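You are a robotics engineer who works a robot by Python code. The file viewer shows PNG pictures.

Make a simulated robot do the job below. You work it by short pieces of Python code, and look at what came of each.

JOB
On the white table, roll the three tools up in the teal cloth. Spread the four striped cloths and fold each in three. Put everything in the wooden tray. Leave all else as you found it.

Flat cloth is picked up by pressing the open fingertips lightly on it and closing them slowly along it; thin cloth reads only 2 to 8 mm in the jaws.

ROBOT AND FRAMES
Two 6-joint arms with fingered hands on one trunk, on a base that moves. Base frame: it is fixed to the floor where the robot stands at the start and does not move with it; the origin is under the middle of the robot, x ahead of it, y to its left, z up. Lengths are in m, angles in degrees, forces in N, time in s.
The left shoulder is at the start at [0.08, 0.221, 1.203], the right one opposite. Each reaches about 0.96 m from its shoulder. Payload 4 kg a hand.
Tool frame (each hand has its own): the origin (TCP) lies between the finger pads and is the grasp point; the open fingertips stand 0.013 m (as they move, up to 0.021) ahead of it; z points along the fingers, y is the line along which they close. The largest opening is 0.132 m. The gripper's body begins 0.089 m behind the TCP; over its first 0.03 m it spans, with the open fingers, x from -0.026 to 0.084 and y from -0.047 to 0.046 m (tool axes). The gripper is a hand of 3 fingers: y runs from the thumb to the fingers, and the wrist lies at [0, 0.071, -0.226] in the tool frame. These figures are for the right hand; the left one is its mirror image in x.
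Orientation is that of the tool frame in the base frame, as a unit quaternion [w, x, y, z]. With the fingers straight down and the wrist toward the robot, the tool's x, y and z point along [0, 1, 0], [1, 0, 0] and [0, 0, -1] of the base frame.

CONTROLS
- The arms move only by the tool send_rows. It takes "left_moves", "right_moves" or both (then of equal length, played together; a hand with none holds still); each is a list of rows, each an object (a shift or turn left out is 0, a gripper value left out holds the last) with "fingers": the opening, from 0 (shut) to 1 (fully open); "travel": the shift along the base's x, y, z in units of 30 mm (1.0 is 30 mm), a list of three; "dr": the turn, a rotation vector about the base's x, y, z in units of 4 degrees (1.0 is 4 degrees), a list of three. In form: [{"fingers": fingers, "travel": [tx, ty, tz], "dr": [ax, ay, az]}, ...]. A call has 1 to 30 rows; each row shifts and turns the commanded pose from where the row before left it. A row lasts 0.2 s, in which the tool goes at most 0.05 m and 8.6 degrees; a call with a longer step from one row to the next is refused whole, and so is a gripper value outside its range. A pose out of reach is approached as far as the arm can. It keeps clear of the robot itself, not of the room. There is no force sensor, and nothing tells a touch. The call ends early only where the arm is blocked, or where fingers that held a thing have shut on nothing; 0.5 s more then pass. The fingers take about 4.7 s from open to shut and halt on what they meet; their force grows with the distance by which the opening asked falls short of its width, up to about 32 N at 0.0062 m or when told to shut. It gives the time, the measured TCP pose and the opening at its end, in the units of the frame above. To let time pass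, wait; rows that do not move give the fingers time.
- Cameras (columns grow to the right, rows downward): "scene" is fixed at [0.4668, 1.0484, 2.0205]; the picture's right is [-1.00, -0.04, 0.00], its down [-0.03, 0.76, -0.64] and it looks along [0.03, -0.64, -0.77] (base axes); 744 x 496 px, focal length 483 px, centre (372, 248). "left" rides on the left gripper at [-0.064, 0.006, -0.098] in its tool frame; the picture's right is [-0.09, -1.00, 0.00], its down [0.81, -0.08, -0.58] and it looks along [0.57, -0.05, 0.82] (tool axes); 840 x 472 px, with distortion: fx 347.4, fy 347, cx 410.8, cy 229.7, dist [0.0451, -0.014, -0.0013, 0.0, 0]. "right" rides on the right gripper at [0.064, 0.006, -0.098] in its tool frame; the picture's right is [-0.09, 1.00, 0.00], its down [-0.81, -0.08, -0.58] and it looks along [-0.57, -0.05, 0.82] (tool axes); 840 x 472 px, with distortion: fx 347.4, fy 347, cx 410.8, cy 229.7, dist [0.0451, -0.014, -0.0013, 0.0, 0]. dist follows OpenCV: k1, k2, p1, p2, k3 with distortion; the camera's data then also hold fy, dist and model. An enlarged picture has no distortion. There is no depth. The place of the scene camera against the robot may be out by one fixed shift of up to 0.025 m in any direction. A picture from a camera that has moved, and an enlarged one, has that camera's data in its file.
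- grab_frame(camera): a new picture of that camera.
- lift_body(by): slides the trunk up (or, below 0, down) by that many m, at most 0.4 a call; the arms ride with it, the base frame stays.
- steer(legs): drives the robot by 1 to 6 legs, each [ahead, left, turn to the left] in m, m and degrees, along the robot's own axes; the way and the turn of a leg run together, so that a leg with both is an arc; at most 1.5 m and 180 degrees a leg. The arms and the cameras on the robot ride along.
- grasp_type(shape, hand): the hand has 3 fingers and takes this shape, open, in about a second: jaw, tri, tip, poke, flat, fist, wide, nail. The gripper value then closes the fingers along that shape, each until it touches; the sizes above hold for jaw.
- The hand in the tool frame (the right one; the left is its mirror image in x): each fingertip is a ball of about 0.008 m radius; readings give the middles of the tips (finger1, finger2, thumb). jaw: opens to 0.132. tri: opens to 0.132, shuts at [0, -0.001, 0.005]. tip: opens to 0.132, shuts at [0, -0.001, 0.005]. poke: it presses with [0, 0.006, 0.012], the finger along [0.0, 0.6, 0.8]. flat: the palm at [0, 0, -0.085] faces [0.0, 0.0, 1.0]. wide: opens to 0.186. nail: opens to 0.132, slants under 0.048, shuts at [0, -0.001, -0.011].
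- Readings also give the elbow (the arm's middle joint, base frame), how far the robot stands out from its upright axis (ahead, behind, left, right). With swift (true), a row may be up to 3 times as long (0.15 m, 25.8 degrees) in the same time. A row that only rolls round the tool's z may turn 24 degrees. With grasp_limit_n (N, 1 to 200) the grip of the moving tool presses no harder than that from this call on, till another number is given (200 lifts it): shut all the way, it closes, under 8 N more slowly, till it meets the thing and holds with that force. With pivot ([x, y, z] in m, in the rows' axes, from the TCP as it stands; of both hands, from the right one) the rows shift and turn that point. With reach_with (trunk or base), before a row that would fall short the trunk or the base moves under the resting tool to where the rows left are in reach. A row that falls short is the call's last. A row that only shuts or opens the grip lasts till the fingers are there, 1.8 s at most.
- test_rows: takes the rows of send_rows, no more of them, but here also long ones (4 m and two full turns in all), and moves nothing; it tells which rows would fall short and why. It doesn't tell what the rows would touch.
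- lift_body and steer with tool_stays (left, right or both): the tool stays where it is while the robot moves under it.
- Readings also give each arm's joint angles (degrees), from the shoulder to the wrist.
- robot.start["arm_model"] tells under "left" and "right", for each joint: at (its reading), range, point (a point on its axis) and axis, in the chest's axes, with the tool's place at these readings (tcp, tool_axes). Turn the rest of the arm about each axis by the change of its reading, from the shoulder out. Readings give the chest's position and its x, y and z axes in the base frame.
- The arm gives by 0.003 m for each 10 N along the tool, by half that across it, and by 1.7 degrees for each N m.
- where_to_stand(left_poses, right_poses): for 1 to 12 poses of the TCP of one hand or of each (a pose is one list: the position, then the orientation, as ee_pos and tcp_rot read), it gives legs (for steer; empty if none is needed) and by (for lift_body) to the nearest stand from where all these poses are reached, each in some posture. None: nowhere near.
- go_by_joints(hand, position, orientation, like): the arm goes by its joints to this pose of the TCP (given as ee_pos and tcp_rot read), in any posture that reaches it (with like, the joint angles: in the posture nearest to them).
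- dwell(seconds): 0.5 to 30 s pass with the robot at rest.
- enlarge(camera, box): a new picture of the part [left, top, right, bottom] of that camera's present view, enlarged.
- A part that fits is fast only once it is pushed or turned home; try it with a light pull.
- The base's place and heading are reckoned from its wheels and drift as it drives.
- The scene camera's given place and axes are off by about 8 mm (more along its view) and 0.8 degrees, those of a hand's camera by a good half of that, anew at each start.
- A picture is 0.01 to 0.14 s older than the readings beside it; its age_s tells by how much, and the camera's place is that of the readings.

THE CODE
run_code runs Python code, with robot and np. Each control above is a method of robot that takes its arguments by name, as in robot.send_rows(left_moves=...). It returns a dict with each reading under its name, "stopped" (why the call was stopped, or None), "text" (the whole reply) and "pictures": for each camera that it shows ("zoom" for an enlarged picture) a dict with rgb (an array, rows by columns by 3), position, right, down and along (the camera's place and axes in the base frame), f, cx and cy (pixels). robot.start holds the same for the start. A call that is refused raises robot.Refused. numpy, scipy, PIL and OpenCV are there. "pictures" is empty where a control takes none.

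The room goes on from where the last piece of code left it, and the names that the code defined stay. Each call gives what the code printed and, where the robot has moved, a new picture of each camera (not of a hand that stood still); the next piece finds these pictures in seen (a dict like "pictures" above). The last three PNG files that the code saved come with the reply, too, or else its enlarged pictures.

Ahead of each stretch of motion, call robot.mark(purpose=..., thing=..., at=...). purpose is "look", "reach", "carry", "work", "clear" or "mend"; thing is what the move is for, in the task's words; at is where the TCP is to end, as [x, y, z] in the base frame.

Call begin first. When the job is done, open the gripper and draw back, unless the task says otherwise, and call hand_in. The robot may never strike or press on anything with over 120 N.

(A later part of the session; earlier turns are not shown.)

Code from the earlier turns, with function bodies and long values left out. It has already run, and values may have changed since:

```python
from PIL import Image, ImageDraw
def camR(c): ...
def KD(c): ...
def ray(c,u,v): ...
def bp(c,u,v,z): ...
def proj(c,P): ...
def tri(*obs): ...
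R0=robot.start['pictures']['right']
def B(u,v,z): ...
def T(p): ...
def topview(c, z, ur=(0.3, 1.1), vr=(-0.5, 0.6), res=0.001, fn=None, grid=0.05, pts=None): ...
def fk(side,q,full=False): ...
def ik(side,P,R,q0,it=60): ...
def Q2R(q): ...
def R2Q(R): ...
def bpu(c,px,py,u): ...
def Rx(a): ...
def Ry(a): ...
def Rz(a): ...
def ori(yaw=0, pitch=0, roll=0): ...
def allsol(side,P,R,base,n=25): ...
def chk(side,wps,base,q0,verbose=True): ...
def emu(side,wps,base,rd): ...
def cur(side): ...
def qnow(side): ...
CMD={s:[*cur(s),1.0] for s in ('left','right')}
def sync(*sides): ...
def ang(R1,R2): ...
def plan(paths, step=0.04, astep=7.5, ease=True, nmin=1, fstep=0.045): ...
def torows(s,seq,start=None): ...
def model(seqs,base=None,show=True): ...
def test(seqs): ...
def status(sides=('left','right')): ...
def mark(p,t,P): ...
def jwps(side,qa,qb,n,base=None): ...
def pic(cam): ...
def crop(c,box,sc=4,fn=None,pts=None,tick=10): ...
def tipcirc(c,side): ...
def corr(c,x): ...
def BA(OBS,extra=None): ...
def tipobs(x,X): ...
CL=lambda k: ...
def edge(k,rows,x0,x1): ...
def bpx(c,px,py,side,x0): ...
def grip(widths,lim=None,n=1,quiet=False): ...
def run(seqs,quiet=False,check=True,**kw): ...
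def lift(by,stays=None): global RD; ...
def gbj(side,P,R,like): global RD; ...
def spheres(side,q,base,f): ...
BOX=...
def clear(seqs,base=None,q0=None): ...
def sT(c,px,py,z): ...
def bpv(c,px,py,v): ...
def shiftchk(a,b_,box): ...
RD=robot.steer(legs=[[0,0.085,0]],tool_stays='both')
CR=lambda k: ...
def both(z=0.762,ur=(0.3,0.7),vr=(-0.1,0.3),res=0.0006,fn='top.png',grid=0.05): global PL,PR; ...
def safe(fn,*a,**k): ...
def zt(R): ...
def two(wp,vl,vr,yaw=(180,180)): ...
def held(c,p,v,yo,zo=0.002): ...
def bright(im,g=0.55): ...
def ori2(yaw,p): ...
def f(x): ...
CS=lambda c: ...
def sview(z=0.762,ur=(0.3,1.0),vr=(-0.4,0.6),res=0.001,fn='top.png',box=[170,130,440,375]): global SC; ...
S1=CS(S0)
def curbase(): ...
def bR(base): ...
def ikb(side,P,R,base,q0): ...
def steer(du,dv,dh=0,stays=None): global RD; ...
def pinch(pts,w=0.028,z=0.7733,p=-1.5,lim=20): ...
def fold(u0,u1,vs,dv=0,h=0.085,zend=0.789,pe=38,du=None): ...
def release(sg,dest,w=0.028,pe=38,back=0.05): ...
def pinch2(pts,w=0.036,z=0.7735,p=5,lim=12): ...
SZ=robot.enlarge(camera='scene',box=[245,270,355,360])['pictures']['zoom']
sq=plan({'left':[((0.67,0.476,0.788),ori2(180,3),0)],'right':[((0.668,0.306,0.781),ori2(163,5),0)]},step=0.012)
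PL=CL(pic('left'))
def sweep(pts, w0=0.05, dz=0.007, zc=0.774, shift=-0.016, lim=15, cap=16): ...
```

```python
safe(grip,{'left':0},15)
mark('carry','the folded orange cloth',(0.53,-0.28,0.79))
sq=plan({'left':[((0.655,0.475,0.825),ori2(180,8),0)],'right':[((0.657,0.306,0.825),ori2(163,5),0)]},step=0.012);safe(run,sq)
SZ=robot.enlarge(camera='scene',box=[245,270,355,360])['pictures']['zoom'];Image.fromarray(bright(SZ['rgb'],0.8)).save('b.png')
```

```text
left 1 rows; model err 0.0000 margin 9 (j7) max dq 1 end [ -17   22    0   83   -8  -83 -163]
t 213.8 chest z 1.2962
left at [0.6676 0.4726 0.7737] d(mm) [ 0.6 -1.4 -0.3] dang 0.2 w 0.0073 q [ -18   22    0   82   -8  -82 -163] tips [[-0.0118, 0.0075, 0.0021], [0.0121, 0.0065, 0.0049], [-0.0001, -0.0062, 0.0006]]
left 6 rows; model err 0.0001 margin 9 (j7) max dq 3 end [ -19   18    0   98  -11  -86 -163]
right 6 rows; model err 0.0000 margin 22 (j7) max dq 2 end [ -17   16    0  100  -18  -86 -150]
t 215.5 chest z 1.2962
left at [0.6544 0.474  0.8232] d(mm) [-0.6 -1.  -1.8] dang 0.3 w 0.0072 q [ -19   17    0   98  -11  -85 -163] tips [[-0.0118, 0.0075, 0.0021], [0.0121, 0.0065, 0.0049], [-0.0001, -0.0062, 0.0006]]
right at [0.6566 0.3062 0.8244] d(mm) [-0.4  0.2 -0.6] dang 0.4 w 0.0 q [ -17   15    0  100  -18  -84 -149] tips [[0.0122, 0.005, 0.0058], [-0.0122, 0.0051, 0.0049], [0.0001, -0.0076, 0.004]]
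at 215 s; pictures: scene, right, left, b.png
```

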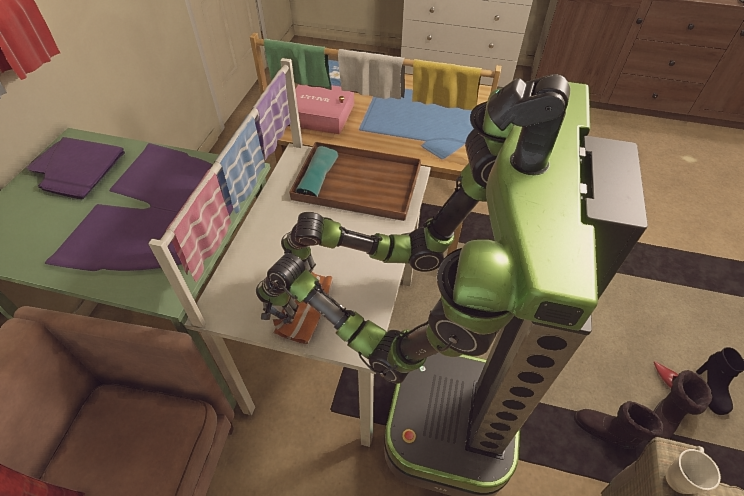

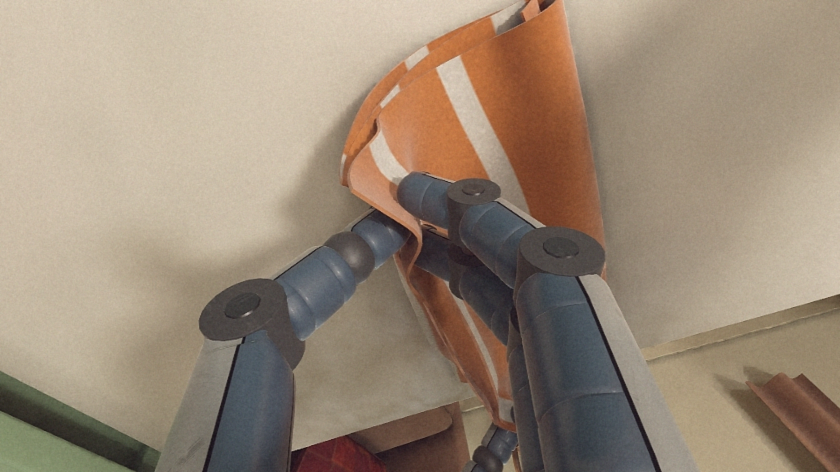

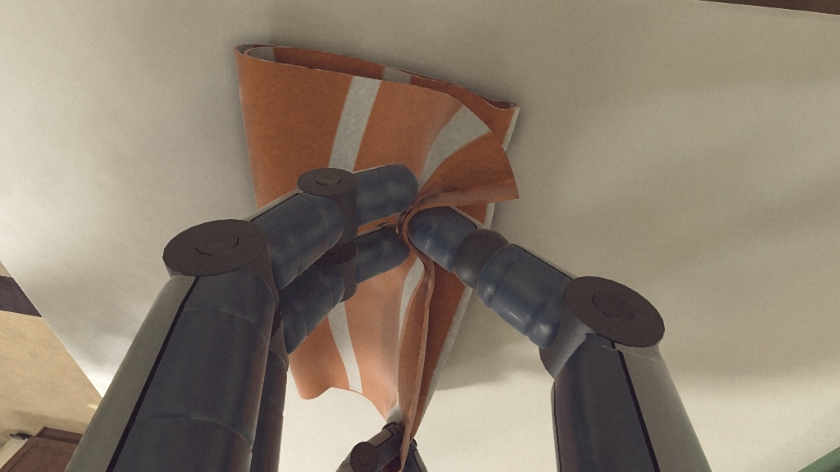

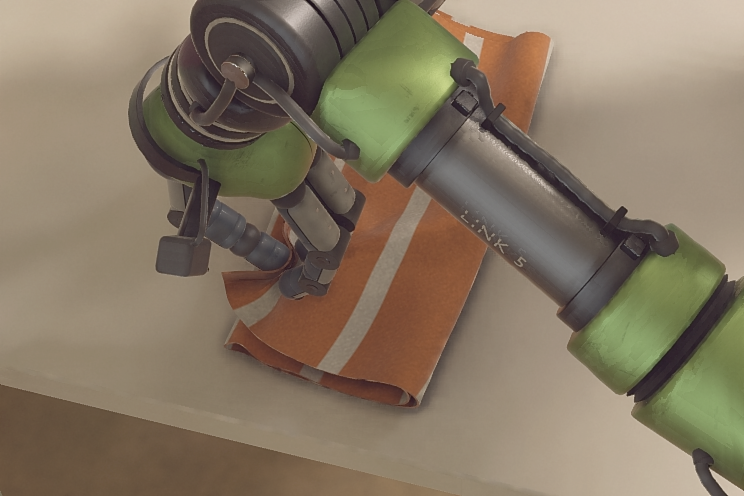

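```python
mark('mend','the folded orange cloth',(0.63,0.308,0.81))
sq=plan({'left':[((0.678,0.475,0.787),ori2(180,10),0)],'right':[((0.674,0.306,0.783),ori2(163,8),0)]},step=0.012);safe(run,sq,quiet=True)
safe(grip,{'left':0.025,'right':0.025},quiet=True)
sq=plan({'left':[((0.69,0.475,0.80),ori2(180,5),0.04),((0.64,0.472,0.825),ori2(180,2),0.05)],'right':[((0.686,0.306,0.80),ori2(163,5),0.04),((0.64,0.305,0.825),ori2(170,2),0.05)]},step=0.016);safe(run,sq)
both(z=0.767,ur=(0.48,0.78),vr=(0.2,0.6))
SZ=robot.enlarge(camera='scene',box=[245,270,355,360])['pictures']['zoom'];Image.fromarray(bright(SZ['rgb'],0.8)).save('b.png')
```

```text
left 8 rows; model err 0.0001 margin 9 (j7) max dq 5 end [ -21   12    0  105  -14  -82 -162]
right 8 rows; model err 0.0001 margin 17 (j7) max dq 4 end [ -17   11    0  106  -16  -82 -155]
t 220.0 chest z 1.2962
left at [0.6399 0.4709 0.8238] d(mm) [-0.1 -1.1 -1.2] dang 0.3 w 0.0495 q [ -21   12    0  104  -14  -81 -161] tips [[-0.0119, 0.0337, 0.006], [0.0117, 0.0334, 0.0052], [0.0001, -0.0342, 0.004]]
right at [0.6395 0.3052 0.8242] d(mm) [-0.5  0.2 -0.8] dang 0.2 w 0.0491 q [ -17   10    0  106  -16  -81 -155] tips [[0.0124, 0.0332, 0.0048], [-0.0125, 0.0326, 0.0054], [-0.0004, -0.0335, 0.0042]]
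at 220 s; pictures: scene, right, left, top.png, b.png
```

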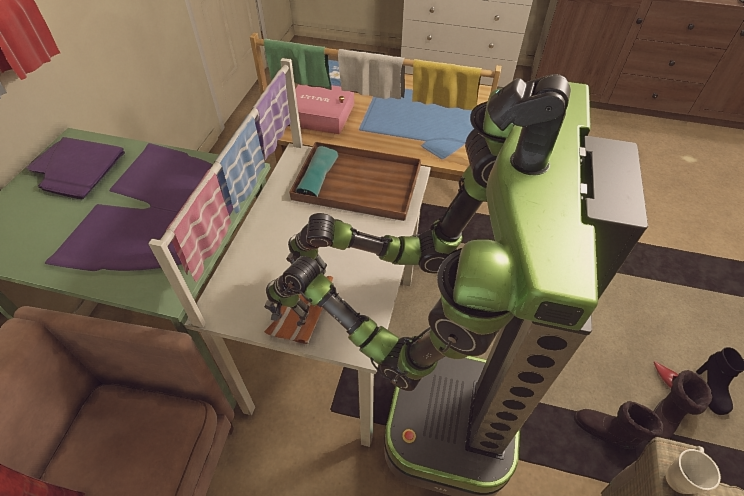

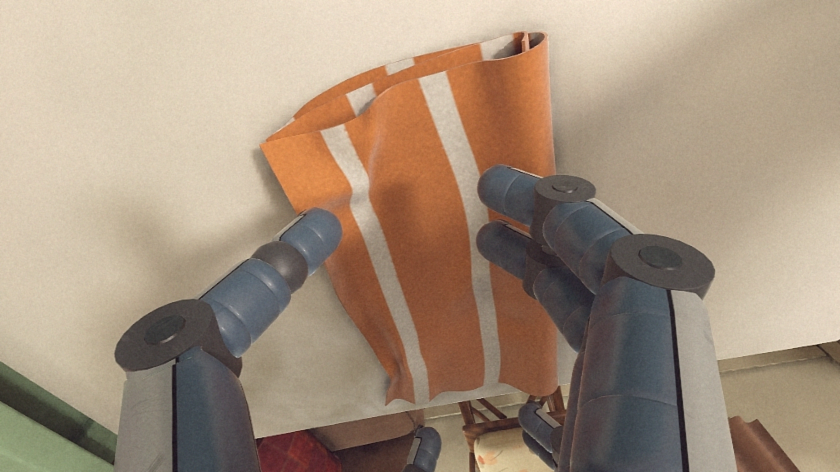

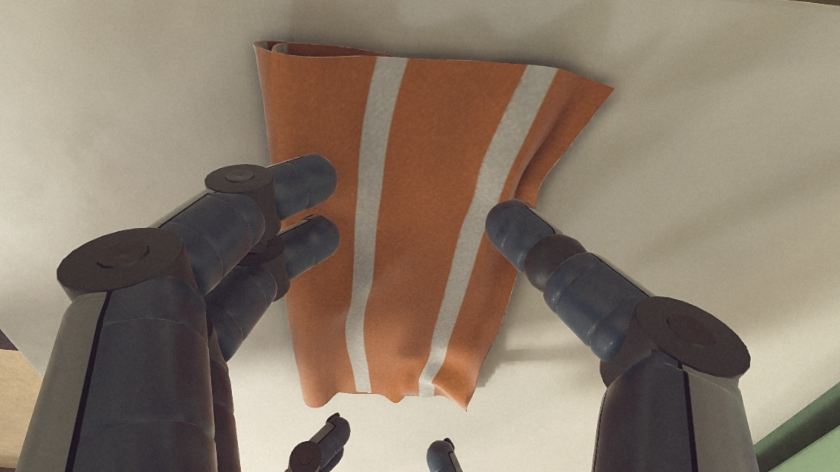

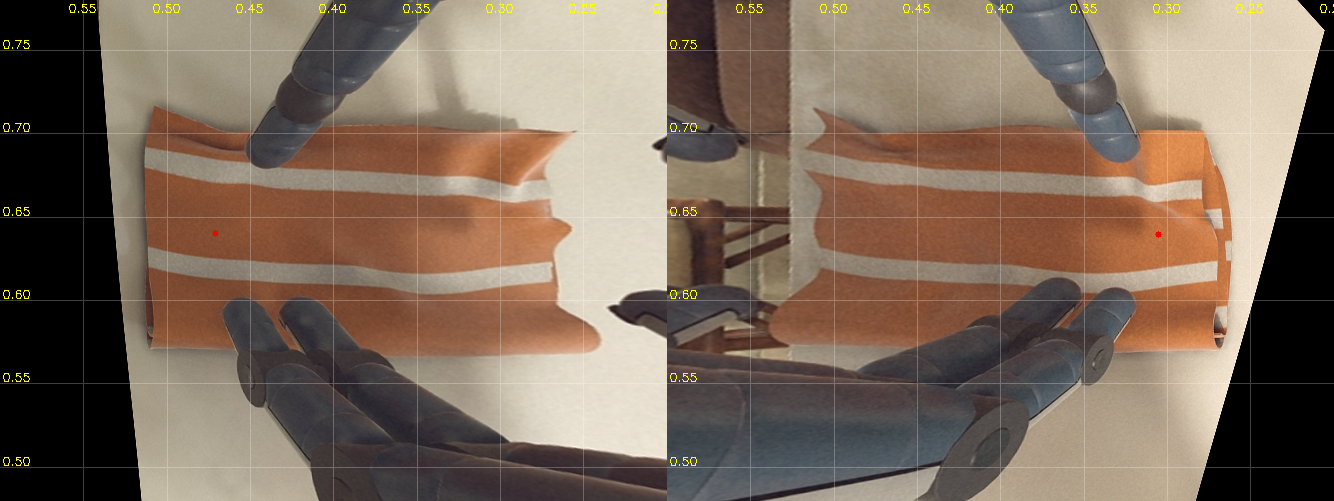

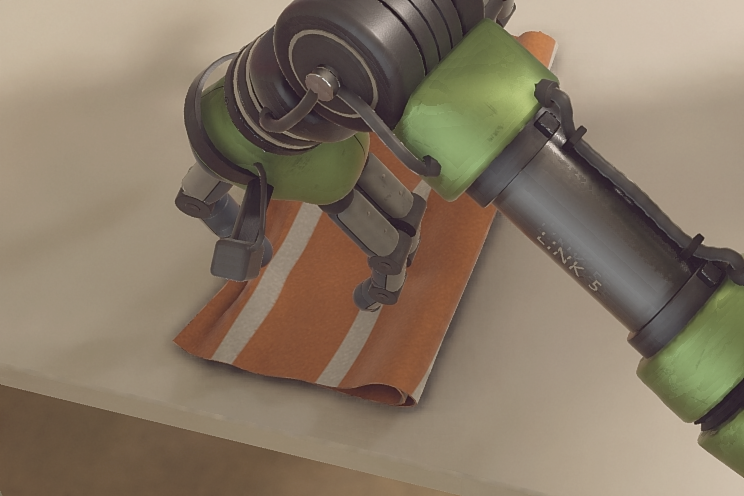

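```python
mark('reach','the folded orange cloth',(0.634,0.306,0.7735))
pinch2({'left':(0.637,0.473,180),'right':(0.634,0.306,174)},w=0.052,z=0.7738,p=2.3,lim=25)
SZ=robot.enlarge(camera='scene',box=[245,270,355,360])['pictures']['zoom'];Image.fromarray(bright(SZ['rgb'],0.8)).save('b.png')
```

```text
clear {'table': (0.049, 'r.kt@5'), 'arms': (0.037, 'wrist-wrist@0')}
left 6 rows; model err 0.0001 margin 11 (j7) max dq 2 end [ -21   10    0   99  -14  -74 -160]
right 6 rows; model err 0.0001 margin 14 (j7) max dq 3 end [ -17    8    0  101  -13  -74 -157]
t 221.8 chest z 1.2964
left at [0.6377 0.4721 0.7764] d(mm) [ 0.7 -0.9  2.6] dang 0.6 w 0.0507 q [ -21   10    0   99  -14  -73 -159] tips [[-0.0125, 0.0333, 0.0047], [0.0123, 0.0336, 0.0048], [0.0001, -0.0342, 0.004]]
right at [0.6339 0.3062 0.7762] d(mm) [-0.1  0.2  2.4] dang 0.7 w 0.0513 q [ -17    8    0  101  -13  -73 -157] tips [[0.0124, 0.0332, 0.0048], [-0.0127, 0.0333, 0.0048], [-0.0004, -0.0335, 0.0042]]
left 1 rows; model err 0.0001 margin 12 (j7) max dq 1 end [ -21   10    0   99  -14  -74 -160]
right 1 rows; model err 0.0001 margin 15 (j7) max dq 1 end [ -17    8    0  100  -13  -74 -157]
t 224.7 chest z 1.2962
left at [0.637  0.4717 0.776 ] d(mm) [-0.  -1.3  2.2] dang 0.2 w 0.0029 q [ -21   10    0   99  -14  -73 -159] tips [[-0.0124, 0.0047, 0.0044], [0.0117, 0.0033, 0.005], [0.0005, -0.0156, 0.0027]]
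right at [0.6334 0.3068 0.7761] d(mm) [-0.6  0.8  2.3] dang 0.5 w 0.0031 q [ -17    8    0  101  -13  -73 -157] tips [[0.0118, 0.004, 0.0055], [-0.012, 0.0014, 0.0054], [0.0001, -0.0141, 0.0031]]
at 225 s; pictures: scene, right, left, b.png
```

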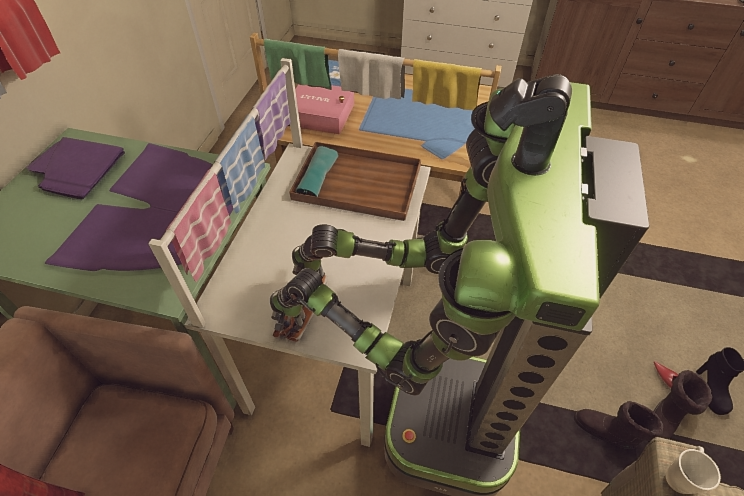

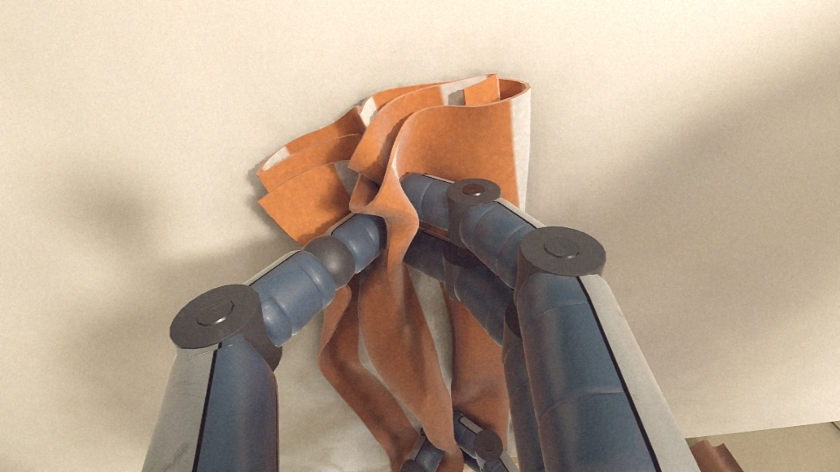

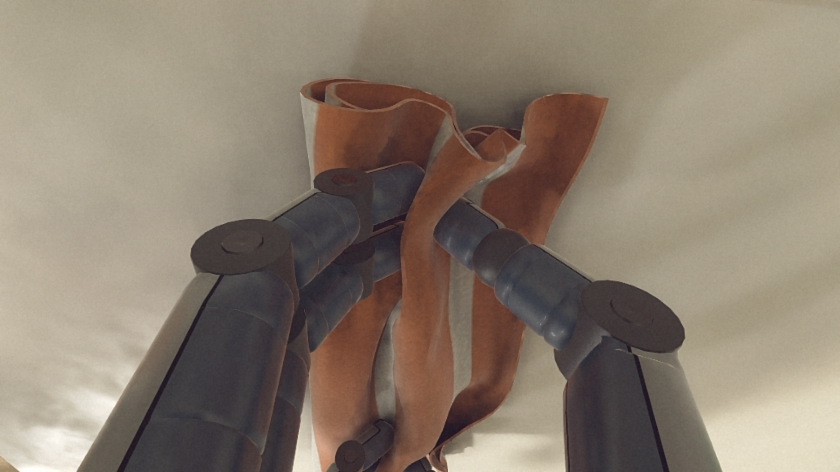

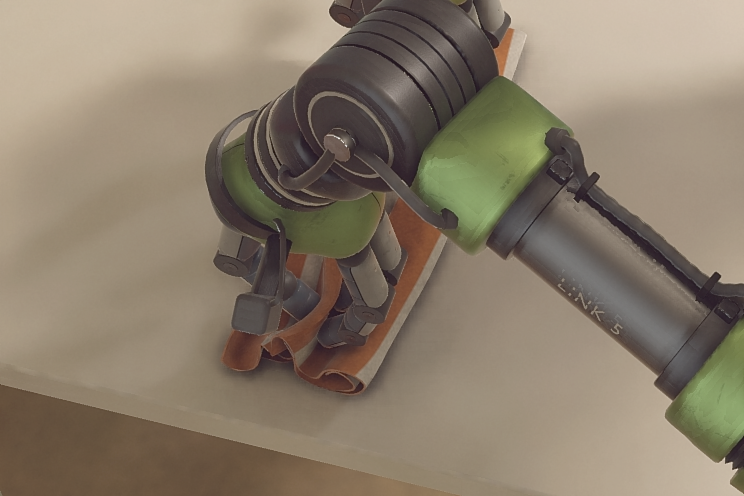

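```python
mark('carry','the folded orange cloth',(0.48,-0.28,0.79))
sq=plan({'left':[((0.635,0.474,0.80),ori2(180,2),0),((0.60,0.474,0.875),ori2(180,0),0)],'right':[((0.632,0.306,0.80),ori2(174,2),0),((0.597,0.306,0.875),ori2(170,0),0)]},step=[0.012,0.022]);safe(run,sq)
SZ=robot.enlarge(camera='scene',box=[255,250,365,360])['pictures']['zoom'];Image.fromarray(bright(SZ['rgb'],0.8)).save('b.png')
```

```text
left 7 rows; model err 0.0001 margin 10 (j7) max dq 4 end [ -23   10    0  117  -16  -90 -162]
right 7 rows; model err 0.0001 margin 14 (j7) max dq 4 end [ -20    8    0  119  -17  -90 -156]
t 226.7 chest z 1.2962
left at [0.5996 0.4736 0.8738] d(mm) [-0.4 -0.4 -1.2] dang 0.1 w 0.0027 q [ -24    9    0  117  -16  -89 -162] tips [[-0.0124, 0.0047, 0.0044], [0.0113, 0.0027, 0.0059], [0.0005, -0.0156, 0.0027]]
right at [0.5964 0.3067 0.8748] d(mm) [-0.6  0.7 -0.2] dang 0.1 w 0.003 q [ -20    7    0  119  -18  -90 -156] tips [[0.0118, 0.004, 0.0055], [-0.0121, 0.003, 0.0051], [0.0001, -0.0141, 0.0031]]
at 227 s; pictures: scene, right, left, b.png
```

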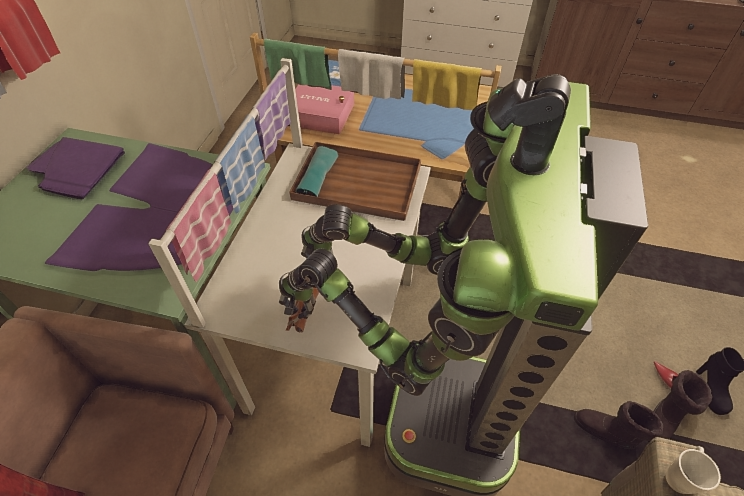

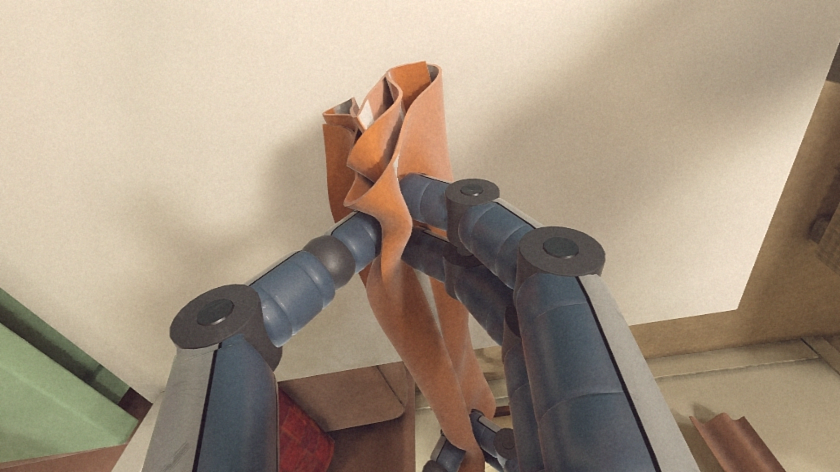

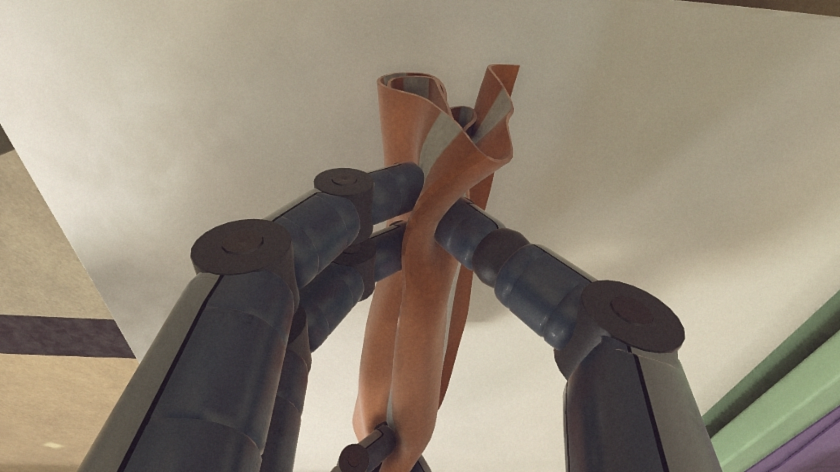

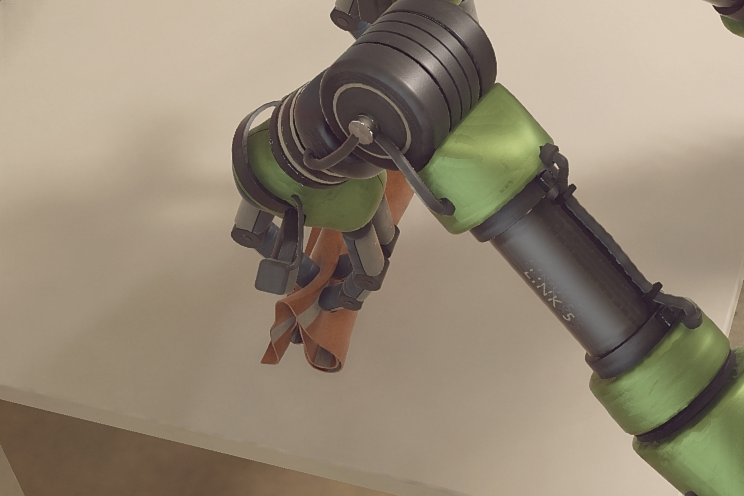

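```python
steer(0.003,-0.409)
print(RD['chest axes'],T([*RD['robot x, y, heading'][:2],0]));status()
both(z=0.802,ur=(0.3,0.9),vr=(-0.45,0.15),res=0.0009)
```

```text
steer None [ 0.093 -0.016 -0.13   1.299] 232.6
[[0.9795, -0.2016, -0.0019], [0.2016, 0.9795, -0.0011], [0.0021, 0.0007, 1.0]] [ 0.0907 -0.0169  0.    ]
left at [0.6045 0.0676 0.8739] d(mm) [0. 0. 0.] dang 0.0 w 0.0027 q [ -21    7    0  118  -13  -88 -163] tips [[-0.0124, 0.0047, 0.0044], [0.0113, 0.0027, 0.0059], [0.0005, -0.0156, 0.0027]]
right at [ 0.6017 -0.0996  0.8745] d(mm) [0. 0. 0.] dang 0.0 w 0.003 q [ -23    8    0  118  -20  -90 -154] tips [[0.0118, 0.004, 0.0055], [-0.0121, 0.003, 0.0051], [0.0001, -0.0141, 0.0031]]
at 233 s; pictures: scene, right, left, top.png
```

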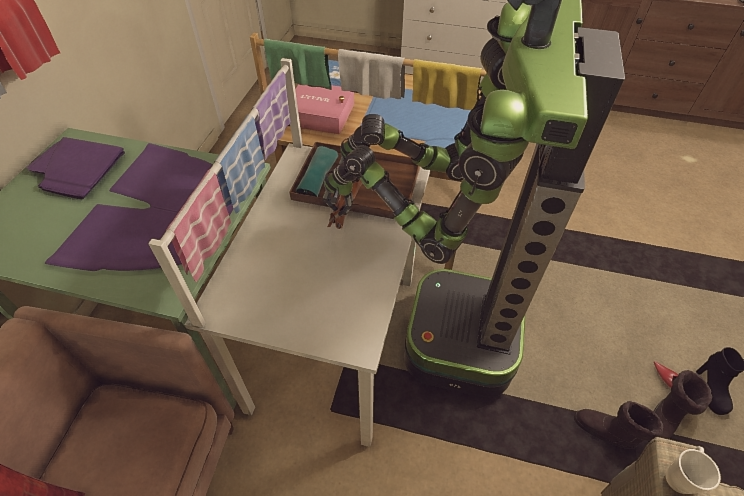

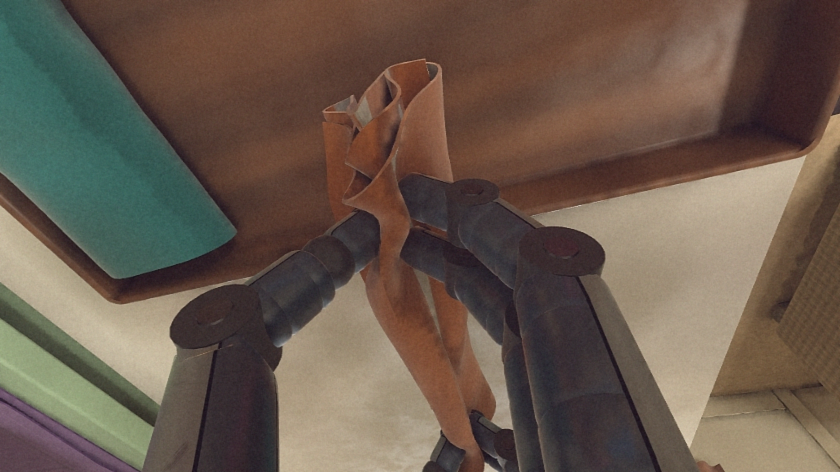

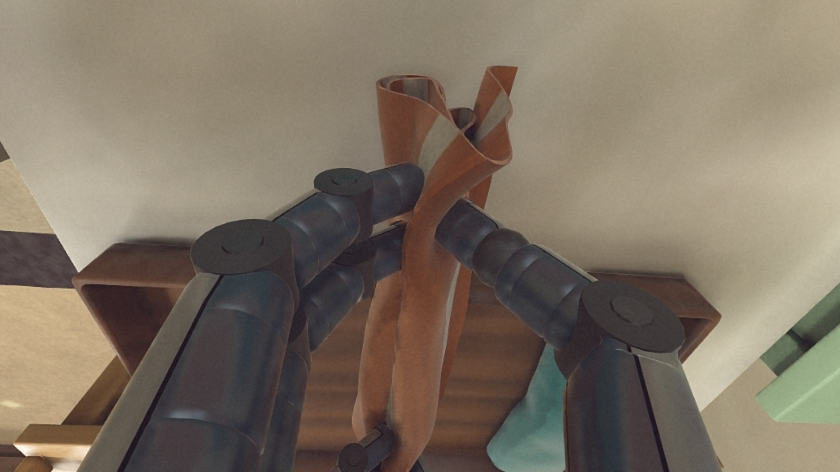

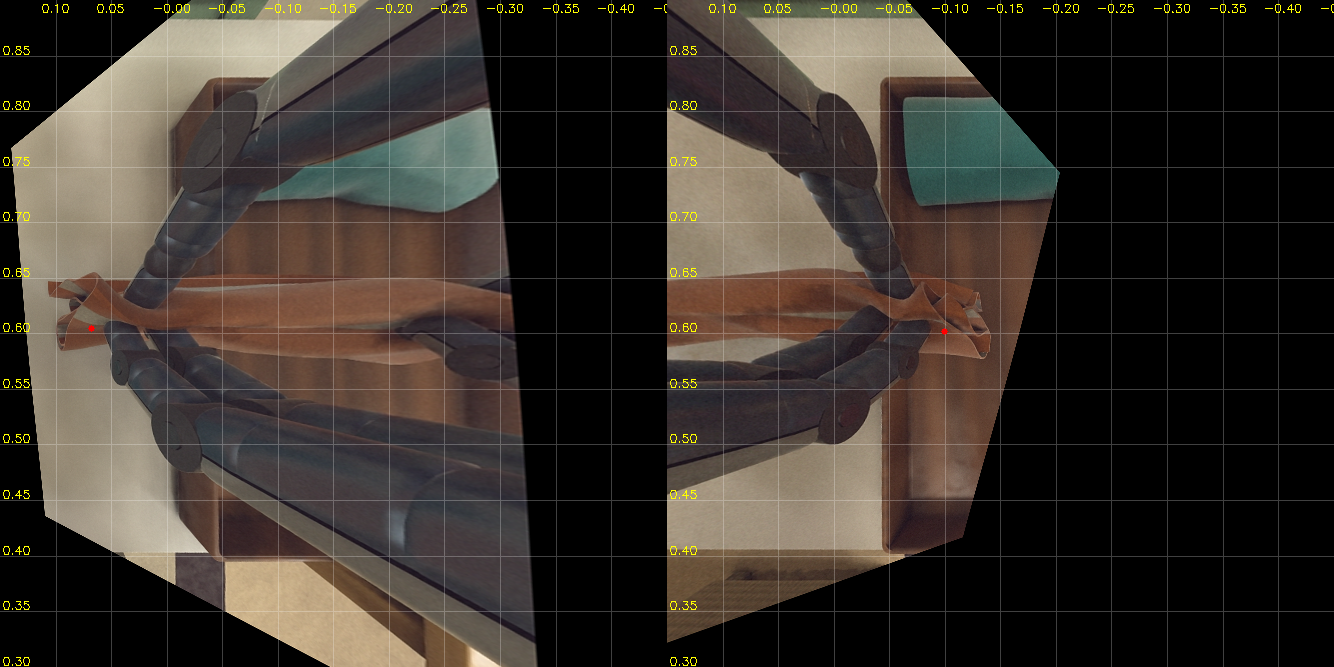

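```python
BOX.update({'trayN':((0.398,-0.351,0.76),(0.406,-0.04,0.802))})
sq=plan({'left':[((0.53,-0.075,0.87),ori2(176,0),0),((0.492,-0.112,0.845),ori2(174,1),0),((0.491,-0.112,0.803),ori2(174,2),0)],'right':[((0.527,-0.242,0.87),ori2(165,0),0),((0.489,-0.279,0.845),ori2(164,1),0),((0.488,-0.279,0.803),ori2(164,2),0)]},step=[0.03,0.02,0.012]);clear(sq);test(sq)
```

```text
clear {'trayL': (0.043, 'l.f2@12'), 'trayR': (0.047, 'r.f1@11'), 'wrail': (-0.004, 'r.cam@8'), 'arms': (0.034, 'wrist-wrist@5')}
left 13 rows; model err 0.0001 margin 10 (j7) max dq 5 end [ -50    6    0  109  -25  -86 -141]
right 13 rows; model err 0.0001 margin 1 (j7) max dq 4 end [   5  -16    0  131   -7  -77 -170]
every row is in reach
at 236 s; pictures: scene
```

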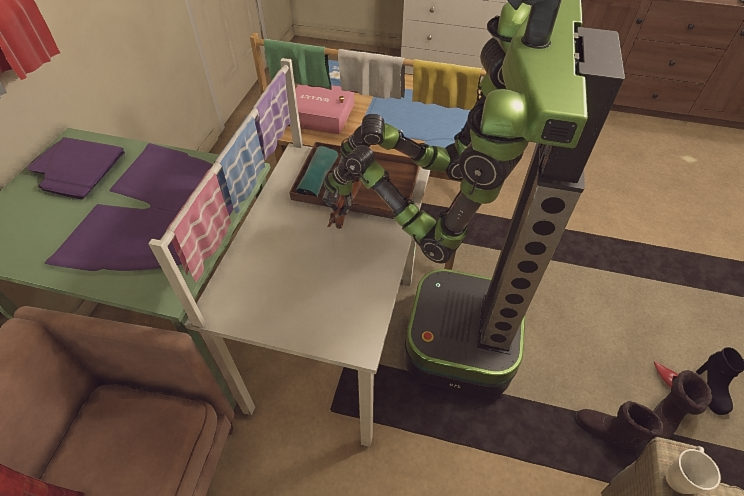

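```python
SZ=CS(robot.enlarge(camera='scene',box=[330,40,510,180])['pictures']['zoom'])
p=T(bp(S1,476,168,0.76));print('post foot',p)
for v in (-0.375,-0.39): print(v,'yellow top',bpv(S1,413,60,v),'hem',bpv(S1,414,101,v),bpv(S1,474,109,v),'white hem',bpv(S1,342,91,v),bpv(S1,400,98,v))
PL=CL(pic('left'))
print('left cam sees wooden post', [T(bp(PL,*q,0.76)) for q in [(98,440),(125,362)]])
R0c=CR(R0);print([bpv(R0c,*q,-0.378) for q in [(340,258),(520,272),(322,378),(566,393)]])
```

```text
post foot [ 0.1812 -0.3935  0.76  ]
-0.375 yellow top [ 0.461  -0.375   1.1892] hem [ 0.447  -0.375   1.0341] [ 0.2318 -0.375   1.0358] white hem [ 0.7168 -0.375   1.0336] [ 0.4987 -0.375   1.0383]
-0.39 yellow top [ 0.4633 -0.39    1.1809] hem [ 0.4491 -0.39    1.0242] [ 0.2319 -0.39    1.026 ] white hem [ 0.7217 -0.39    1.0237] [ 0.5013 -0.39    1.0285]
left cam sees wooden post [array([ 0.2635, -0.3577,  0.76  ]), array([ 0.3497, -0.1959,  0.76  ])]
[array([ 0.229 , -0.378 ,  1.0399]), array([ 0.4485, -0.378 ,  1.0365]), array([ 0.2405, -0.378 ,  1.1925]), array([ 0.4483, -0.378 ,  1.1905])]
at 239 s; pictures: 273_zoom.png
```

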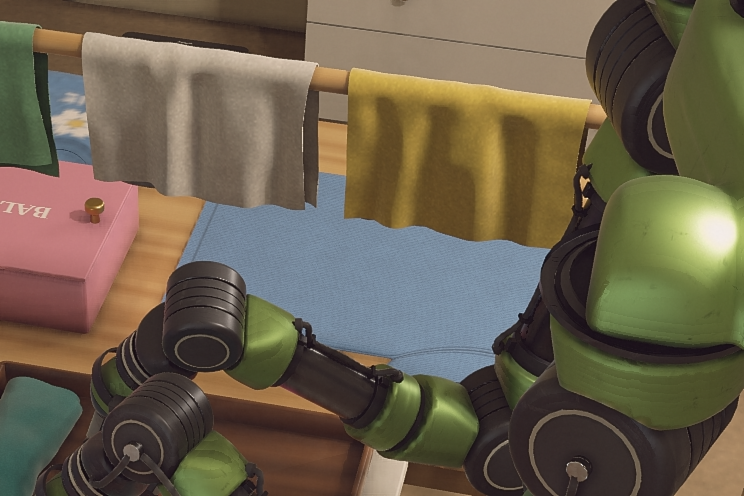

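```python
BOX['wrail']=((0.18,-0.42,1.02),(1.03,-0.362,1.19))
sq=plan({'left':[((0.53,-0.075,0.87),ori2(176,0),0),((0.492,-0.112,0.845),ori2(174,1),0),((0.491,-0.112,0.803),ori2(174,2),0)],'right':[((0.527,-0.242,0.87),ori2(163,0),0),((0.489,-0.279,0.845),ori2(162,1),0),((0.488,-0.279,0.803),ori2(162,2),0)]},step=[0.03,0.02,0.01]);clear(sq);safe(run,sq)
SZ=robot.enlarge(camera='scene',box=[330,140,440,225])['pictures']['zoom'];Image.fromarray(bright(SZ['rgb'],0.8)).save('b.png')
```

```text
clear {'trayL': (0.043, 'l.f2@13'), 'trayR': (0.048, 'r.f1@13'), 'wrail': (0.038, 'r.cam@7'), 'arms': (0.031, 'wrist-wrist@5')}
left 14 rows; model err 0.0000 margin 10 (j7) max dq 5 end [ -50    6    0  109  -25  -86 -141]
right 14 rows; model err 0.0000 margin 3 (j7) max dq 4 end [   5  -16    0  131   -8  -78 -168]
t 246.7 chest z 1.2994
left at [ 0.4909 -0.1115  0.8032] d(mm) [-0.1  0.5  0.2] dang 0.3 w 0.0027 q [ -50    5    0  108  -26  -85 -140] tips [[-0.0124, 0.0047, 0.0044], [0.0113, 0.0027, 0.0059], [0.0005, -0.0156, 0.0027]]
right at [ 0.4884 -0.2789  0.8027] d(mm) [ 0.4  0.1 -0.3] dang 0.3 w 0.003 q [   5  -16    0  130   -8  -76 -168] tips [[0.0118, 0.004, 0.0055], [-0.0121, 0.003, 0.0051], [0.0001, -0.0141, 0.0031]]
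at 247 s; pictures: scene, right, left, b.png
```

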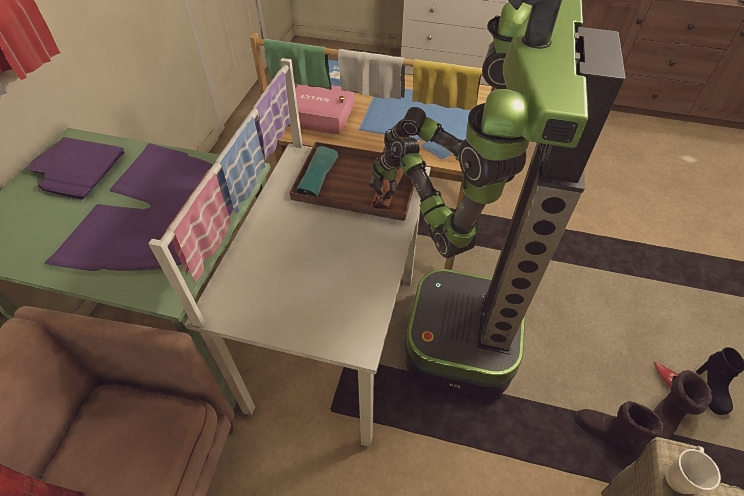

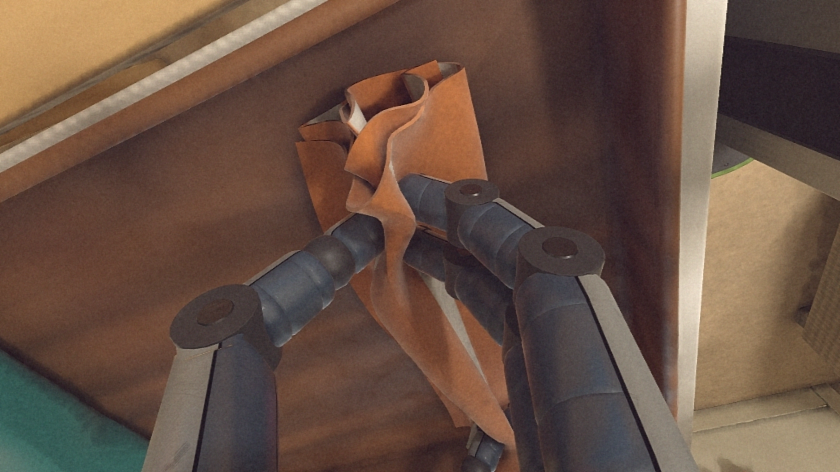

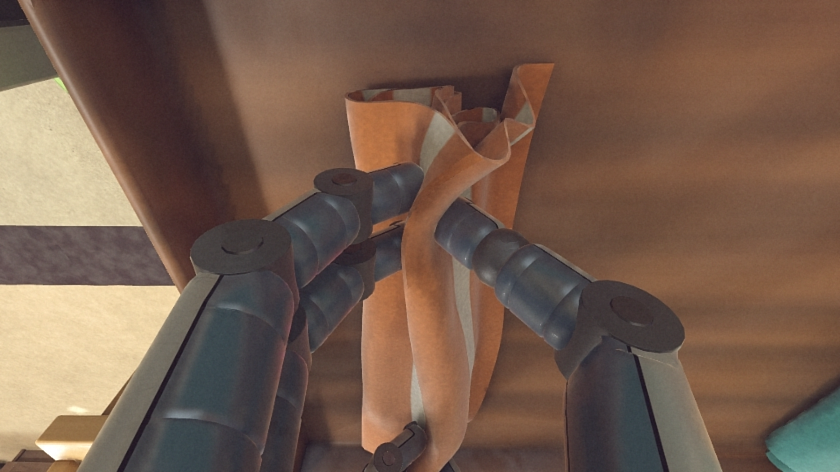

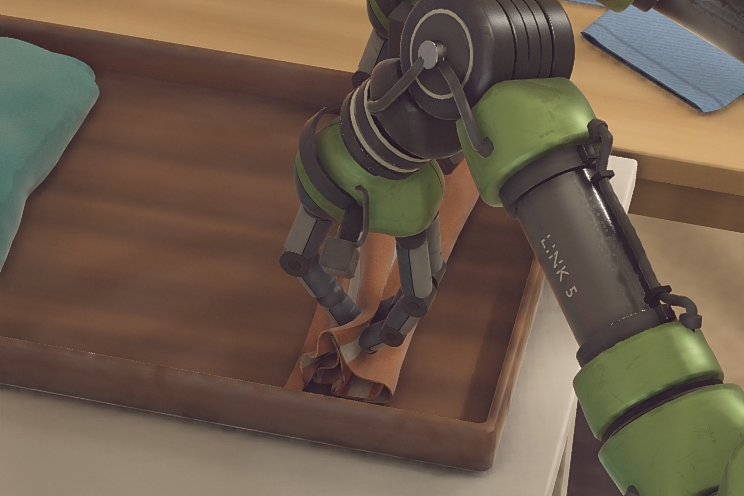

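```python
a=robot.enlarge(camera='left',box=[320,40,580,190])['pictures']['zoom'];Image.fromarray(bright(a['rgb'],0.7)).save('a.png')
a=robot.enlarge(camera='right',box=[270,45,530,195])['pictures']['zoom'];Image.fromarray(bright(a['rgb'],0.7)).save('b.png')
a=robot.enlarge(camera='scene',box=[365,185,401,212])['pictures']['zoom'];Image.fromarray(bright(a['rgb'],0.7)).save('c.png')
```

```text
at 248 s; pictures: a.png, b.png, c.png
```

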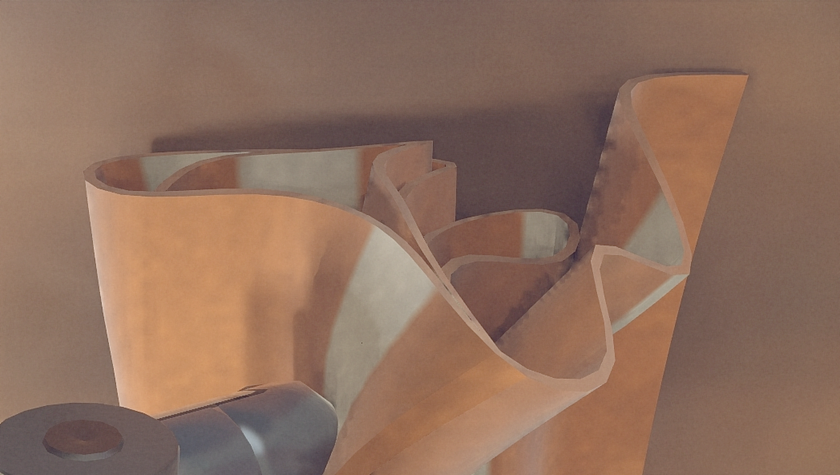

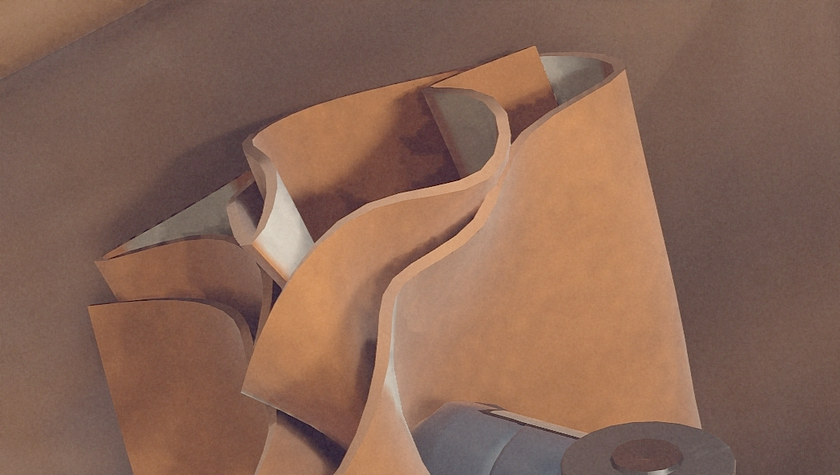

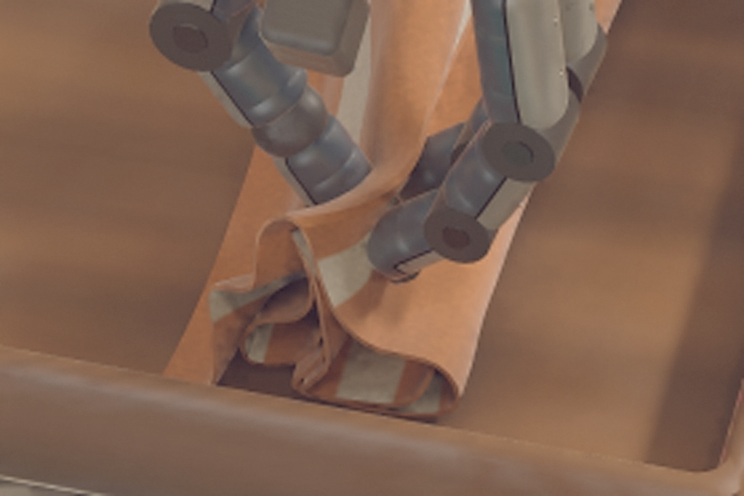

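```python
sq=plan({'left':[((0.491,-0.112,0.784),ori2(174,3),0)],'right':[((0.488,-0.279,0.784),ori2(162,3),0)]},step=0.006);safe(run,sq)
mark('work','the folded orange cloth',(0.488,-0.279,0.784))
safe(grip,{'left':0.056,'right':0.056},n=2)
```

```text
left 5 rows; model err 0.0000 margin 30 (j6) max dq 1 end [ -49    5    0  106  -25  -83 -140]
right 5 rows; model err 0.0000 margin 5 (j7) max dq 1 end [   4  -16    0  128   -8  -76 -167]
t 249.1 chest z 1.2996
left at [ 0.4914 -0.1125  0.7858] d(mm) [ 0.4 -0.5  1.8] dang 0.6 w 0.0027 q [ -50    5    0  106  -25  -82 -139] tips [[-0.0124, 0.0047, 0.0044], [0.0113, 0.0027, 0.0059], [0.0005, -0.0156, 0.0027]]
right at [ 0.4885 -0.2785  0.7856] d(mm) [0.5 0.5 1.6] dang 0.2 w 0.003 q [   4  -16    0  127   -8  -75 -167] tips [[0.0118, 0.004, 0.0055], [-0.0125, 0.0033, 0.0065], [0.0001, -0.0141, 0.0031]]
left 2 rows; model err 0.0001 margin 32 (j6) max dq 1 end [ -49    5    0  106  -25  -83 -140]
right 2 rows; model err 0.0000 margin 5 (j7) max dq 1 end [   4  -16    0  128   -8  -76 -167]
t 250.7 chest z 1.2994
left at [ 0.4905 -0.1111  0.7836] d(mm) [-0.5  0.9 -0.4] dang 0.3 w 0.045 q [ -50    5    0  106  -25  -83 -139] tips [[-0.0117, 0.0287, 0.0039], [0.0124, 0.0295, 0.0053], [0.0009, -0.0305, 0.0027]]
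right at [ 0.4882 -0.2791  0.7833] d(mm) [ 0.2 -0.1 -0.7] dang 0.1 w 0.0298 q [   5  -17    0  127   -8  -74 -167] tips [[0.0124, 0.0146, 0.0025], [-0.012, 0.0182, 0.0017], [-0.0007, -0.0148, -0.0001]]
at 251 s; pictures: scene, right, left
```

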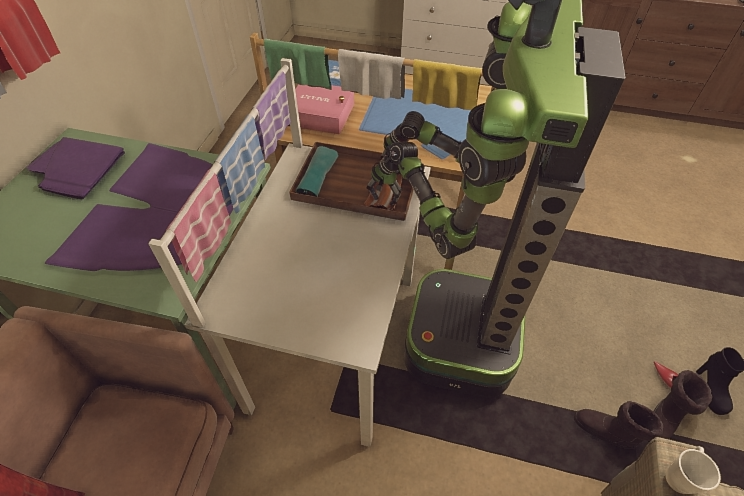

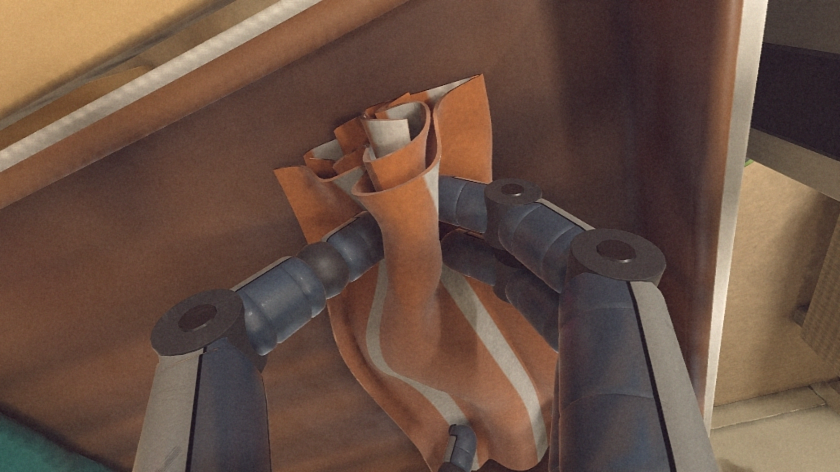

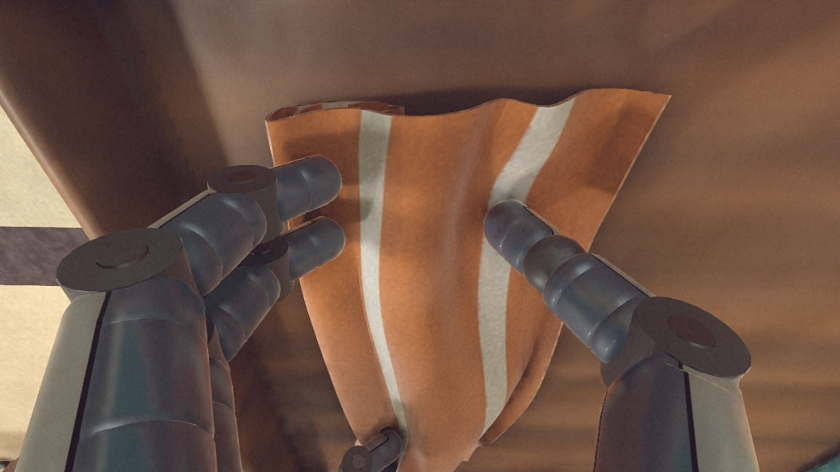

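```python
sq={'left':[(np.array((0.491,-0.112,z)),ori2(174,3),0.056/0.132) for z in (0.7848,0.7853,0.7853,0.7853,0.7853)],'right':[(np.array((0.488,-0.279,z)),ori2(162,3),0.056/0.132) for z in (0.785,0.786,0.7865,0.7865,0.7865)]};safe(run,sq)
```

```text
left 5 rows; model err 0.0001 margin 31 (j6) max dq 1 end [ -49    5    0  106  -25  -84 -140]
right 5 rows; model err 0.0001 margin 5 (j7) max dq 2 end [   4  -16    0  128   -8  -76 -167]
t 253.1 chest z 1.2994
left at [ 0.4907 -0.1113  0.7852] d(mm) [-0.3  0.7 -0.1] dang 0.3 w 0.0555 q [ -50    5    0  106  -25  -83 -139] tips [[-0.0116, 0.036, 0.0054], [0.0112, 0.0344, 0.0049], [0.0004, -0.0375, 0.0041]]
right at [ 0.4882 -0.2786  0.7858] d(mm) [ 0.2  0.4 -0.7] dang 0.1 w 0.023 q [   4  -17    0  127   -8  -75 -167] tips [[0.0115, 0.0151, 0.005], [-0.012, 0.02, 0.0055], [0.0001, -0.021, 0.0034]]
at 253 s; pictures: scene, right, left
```

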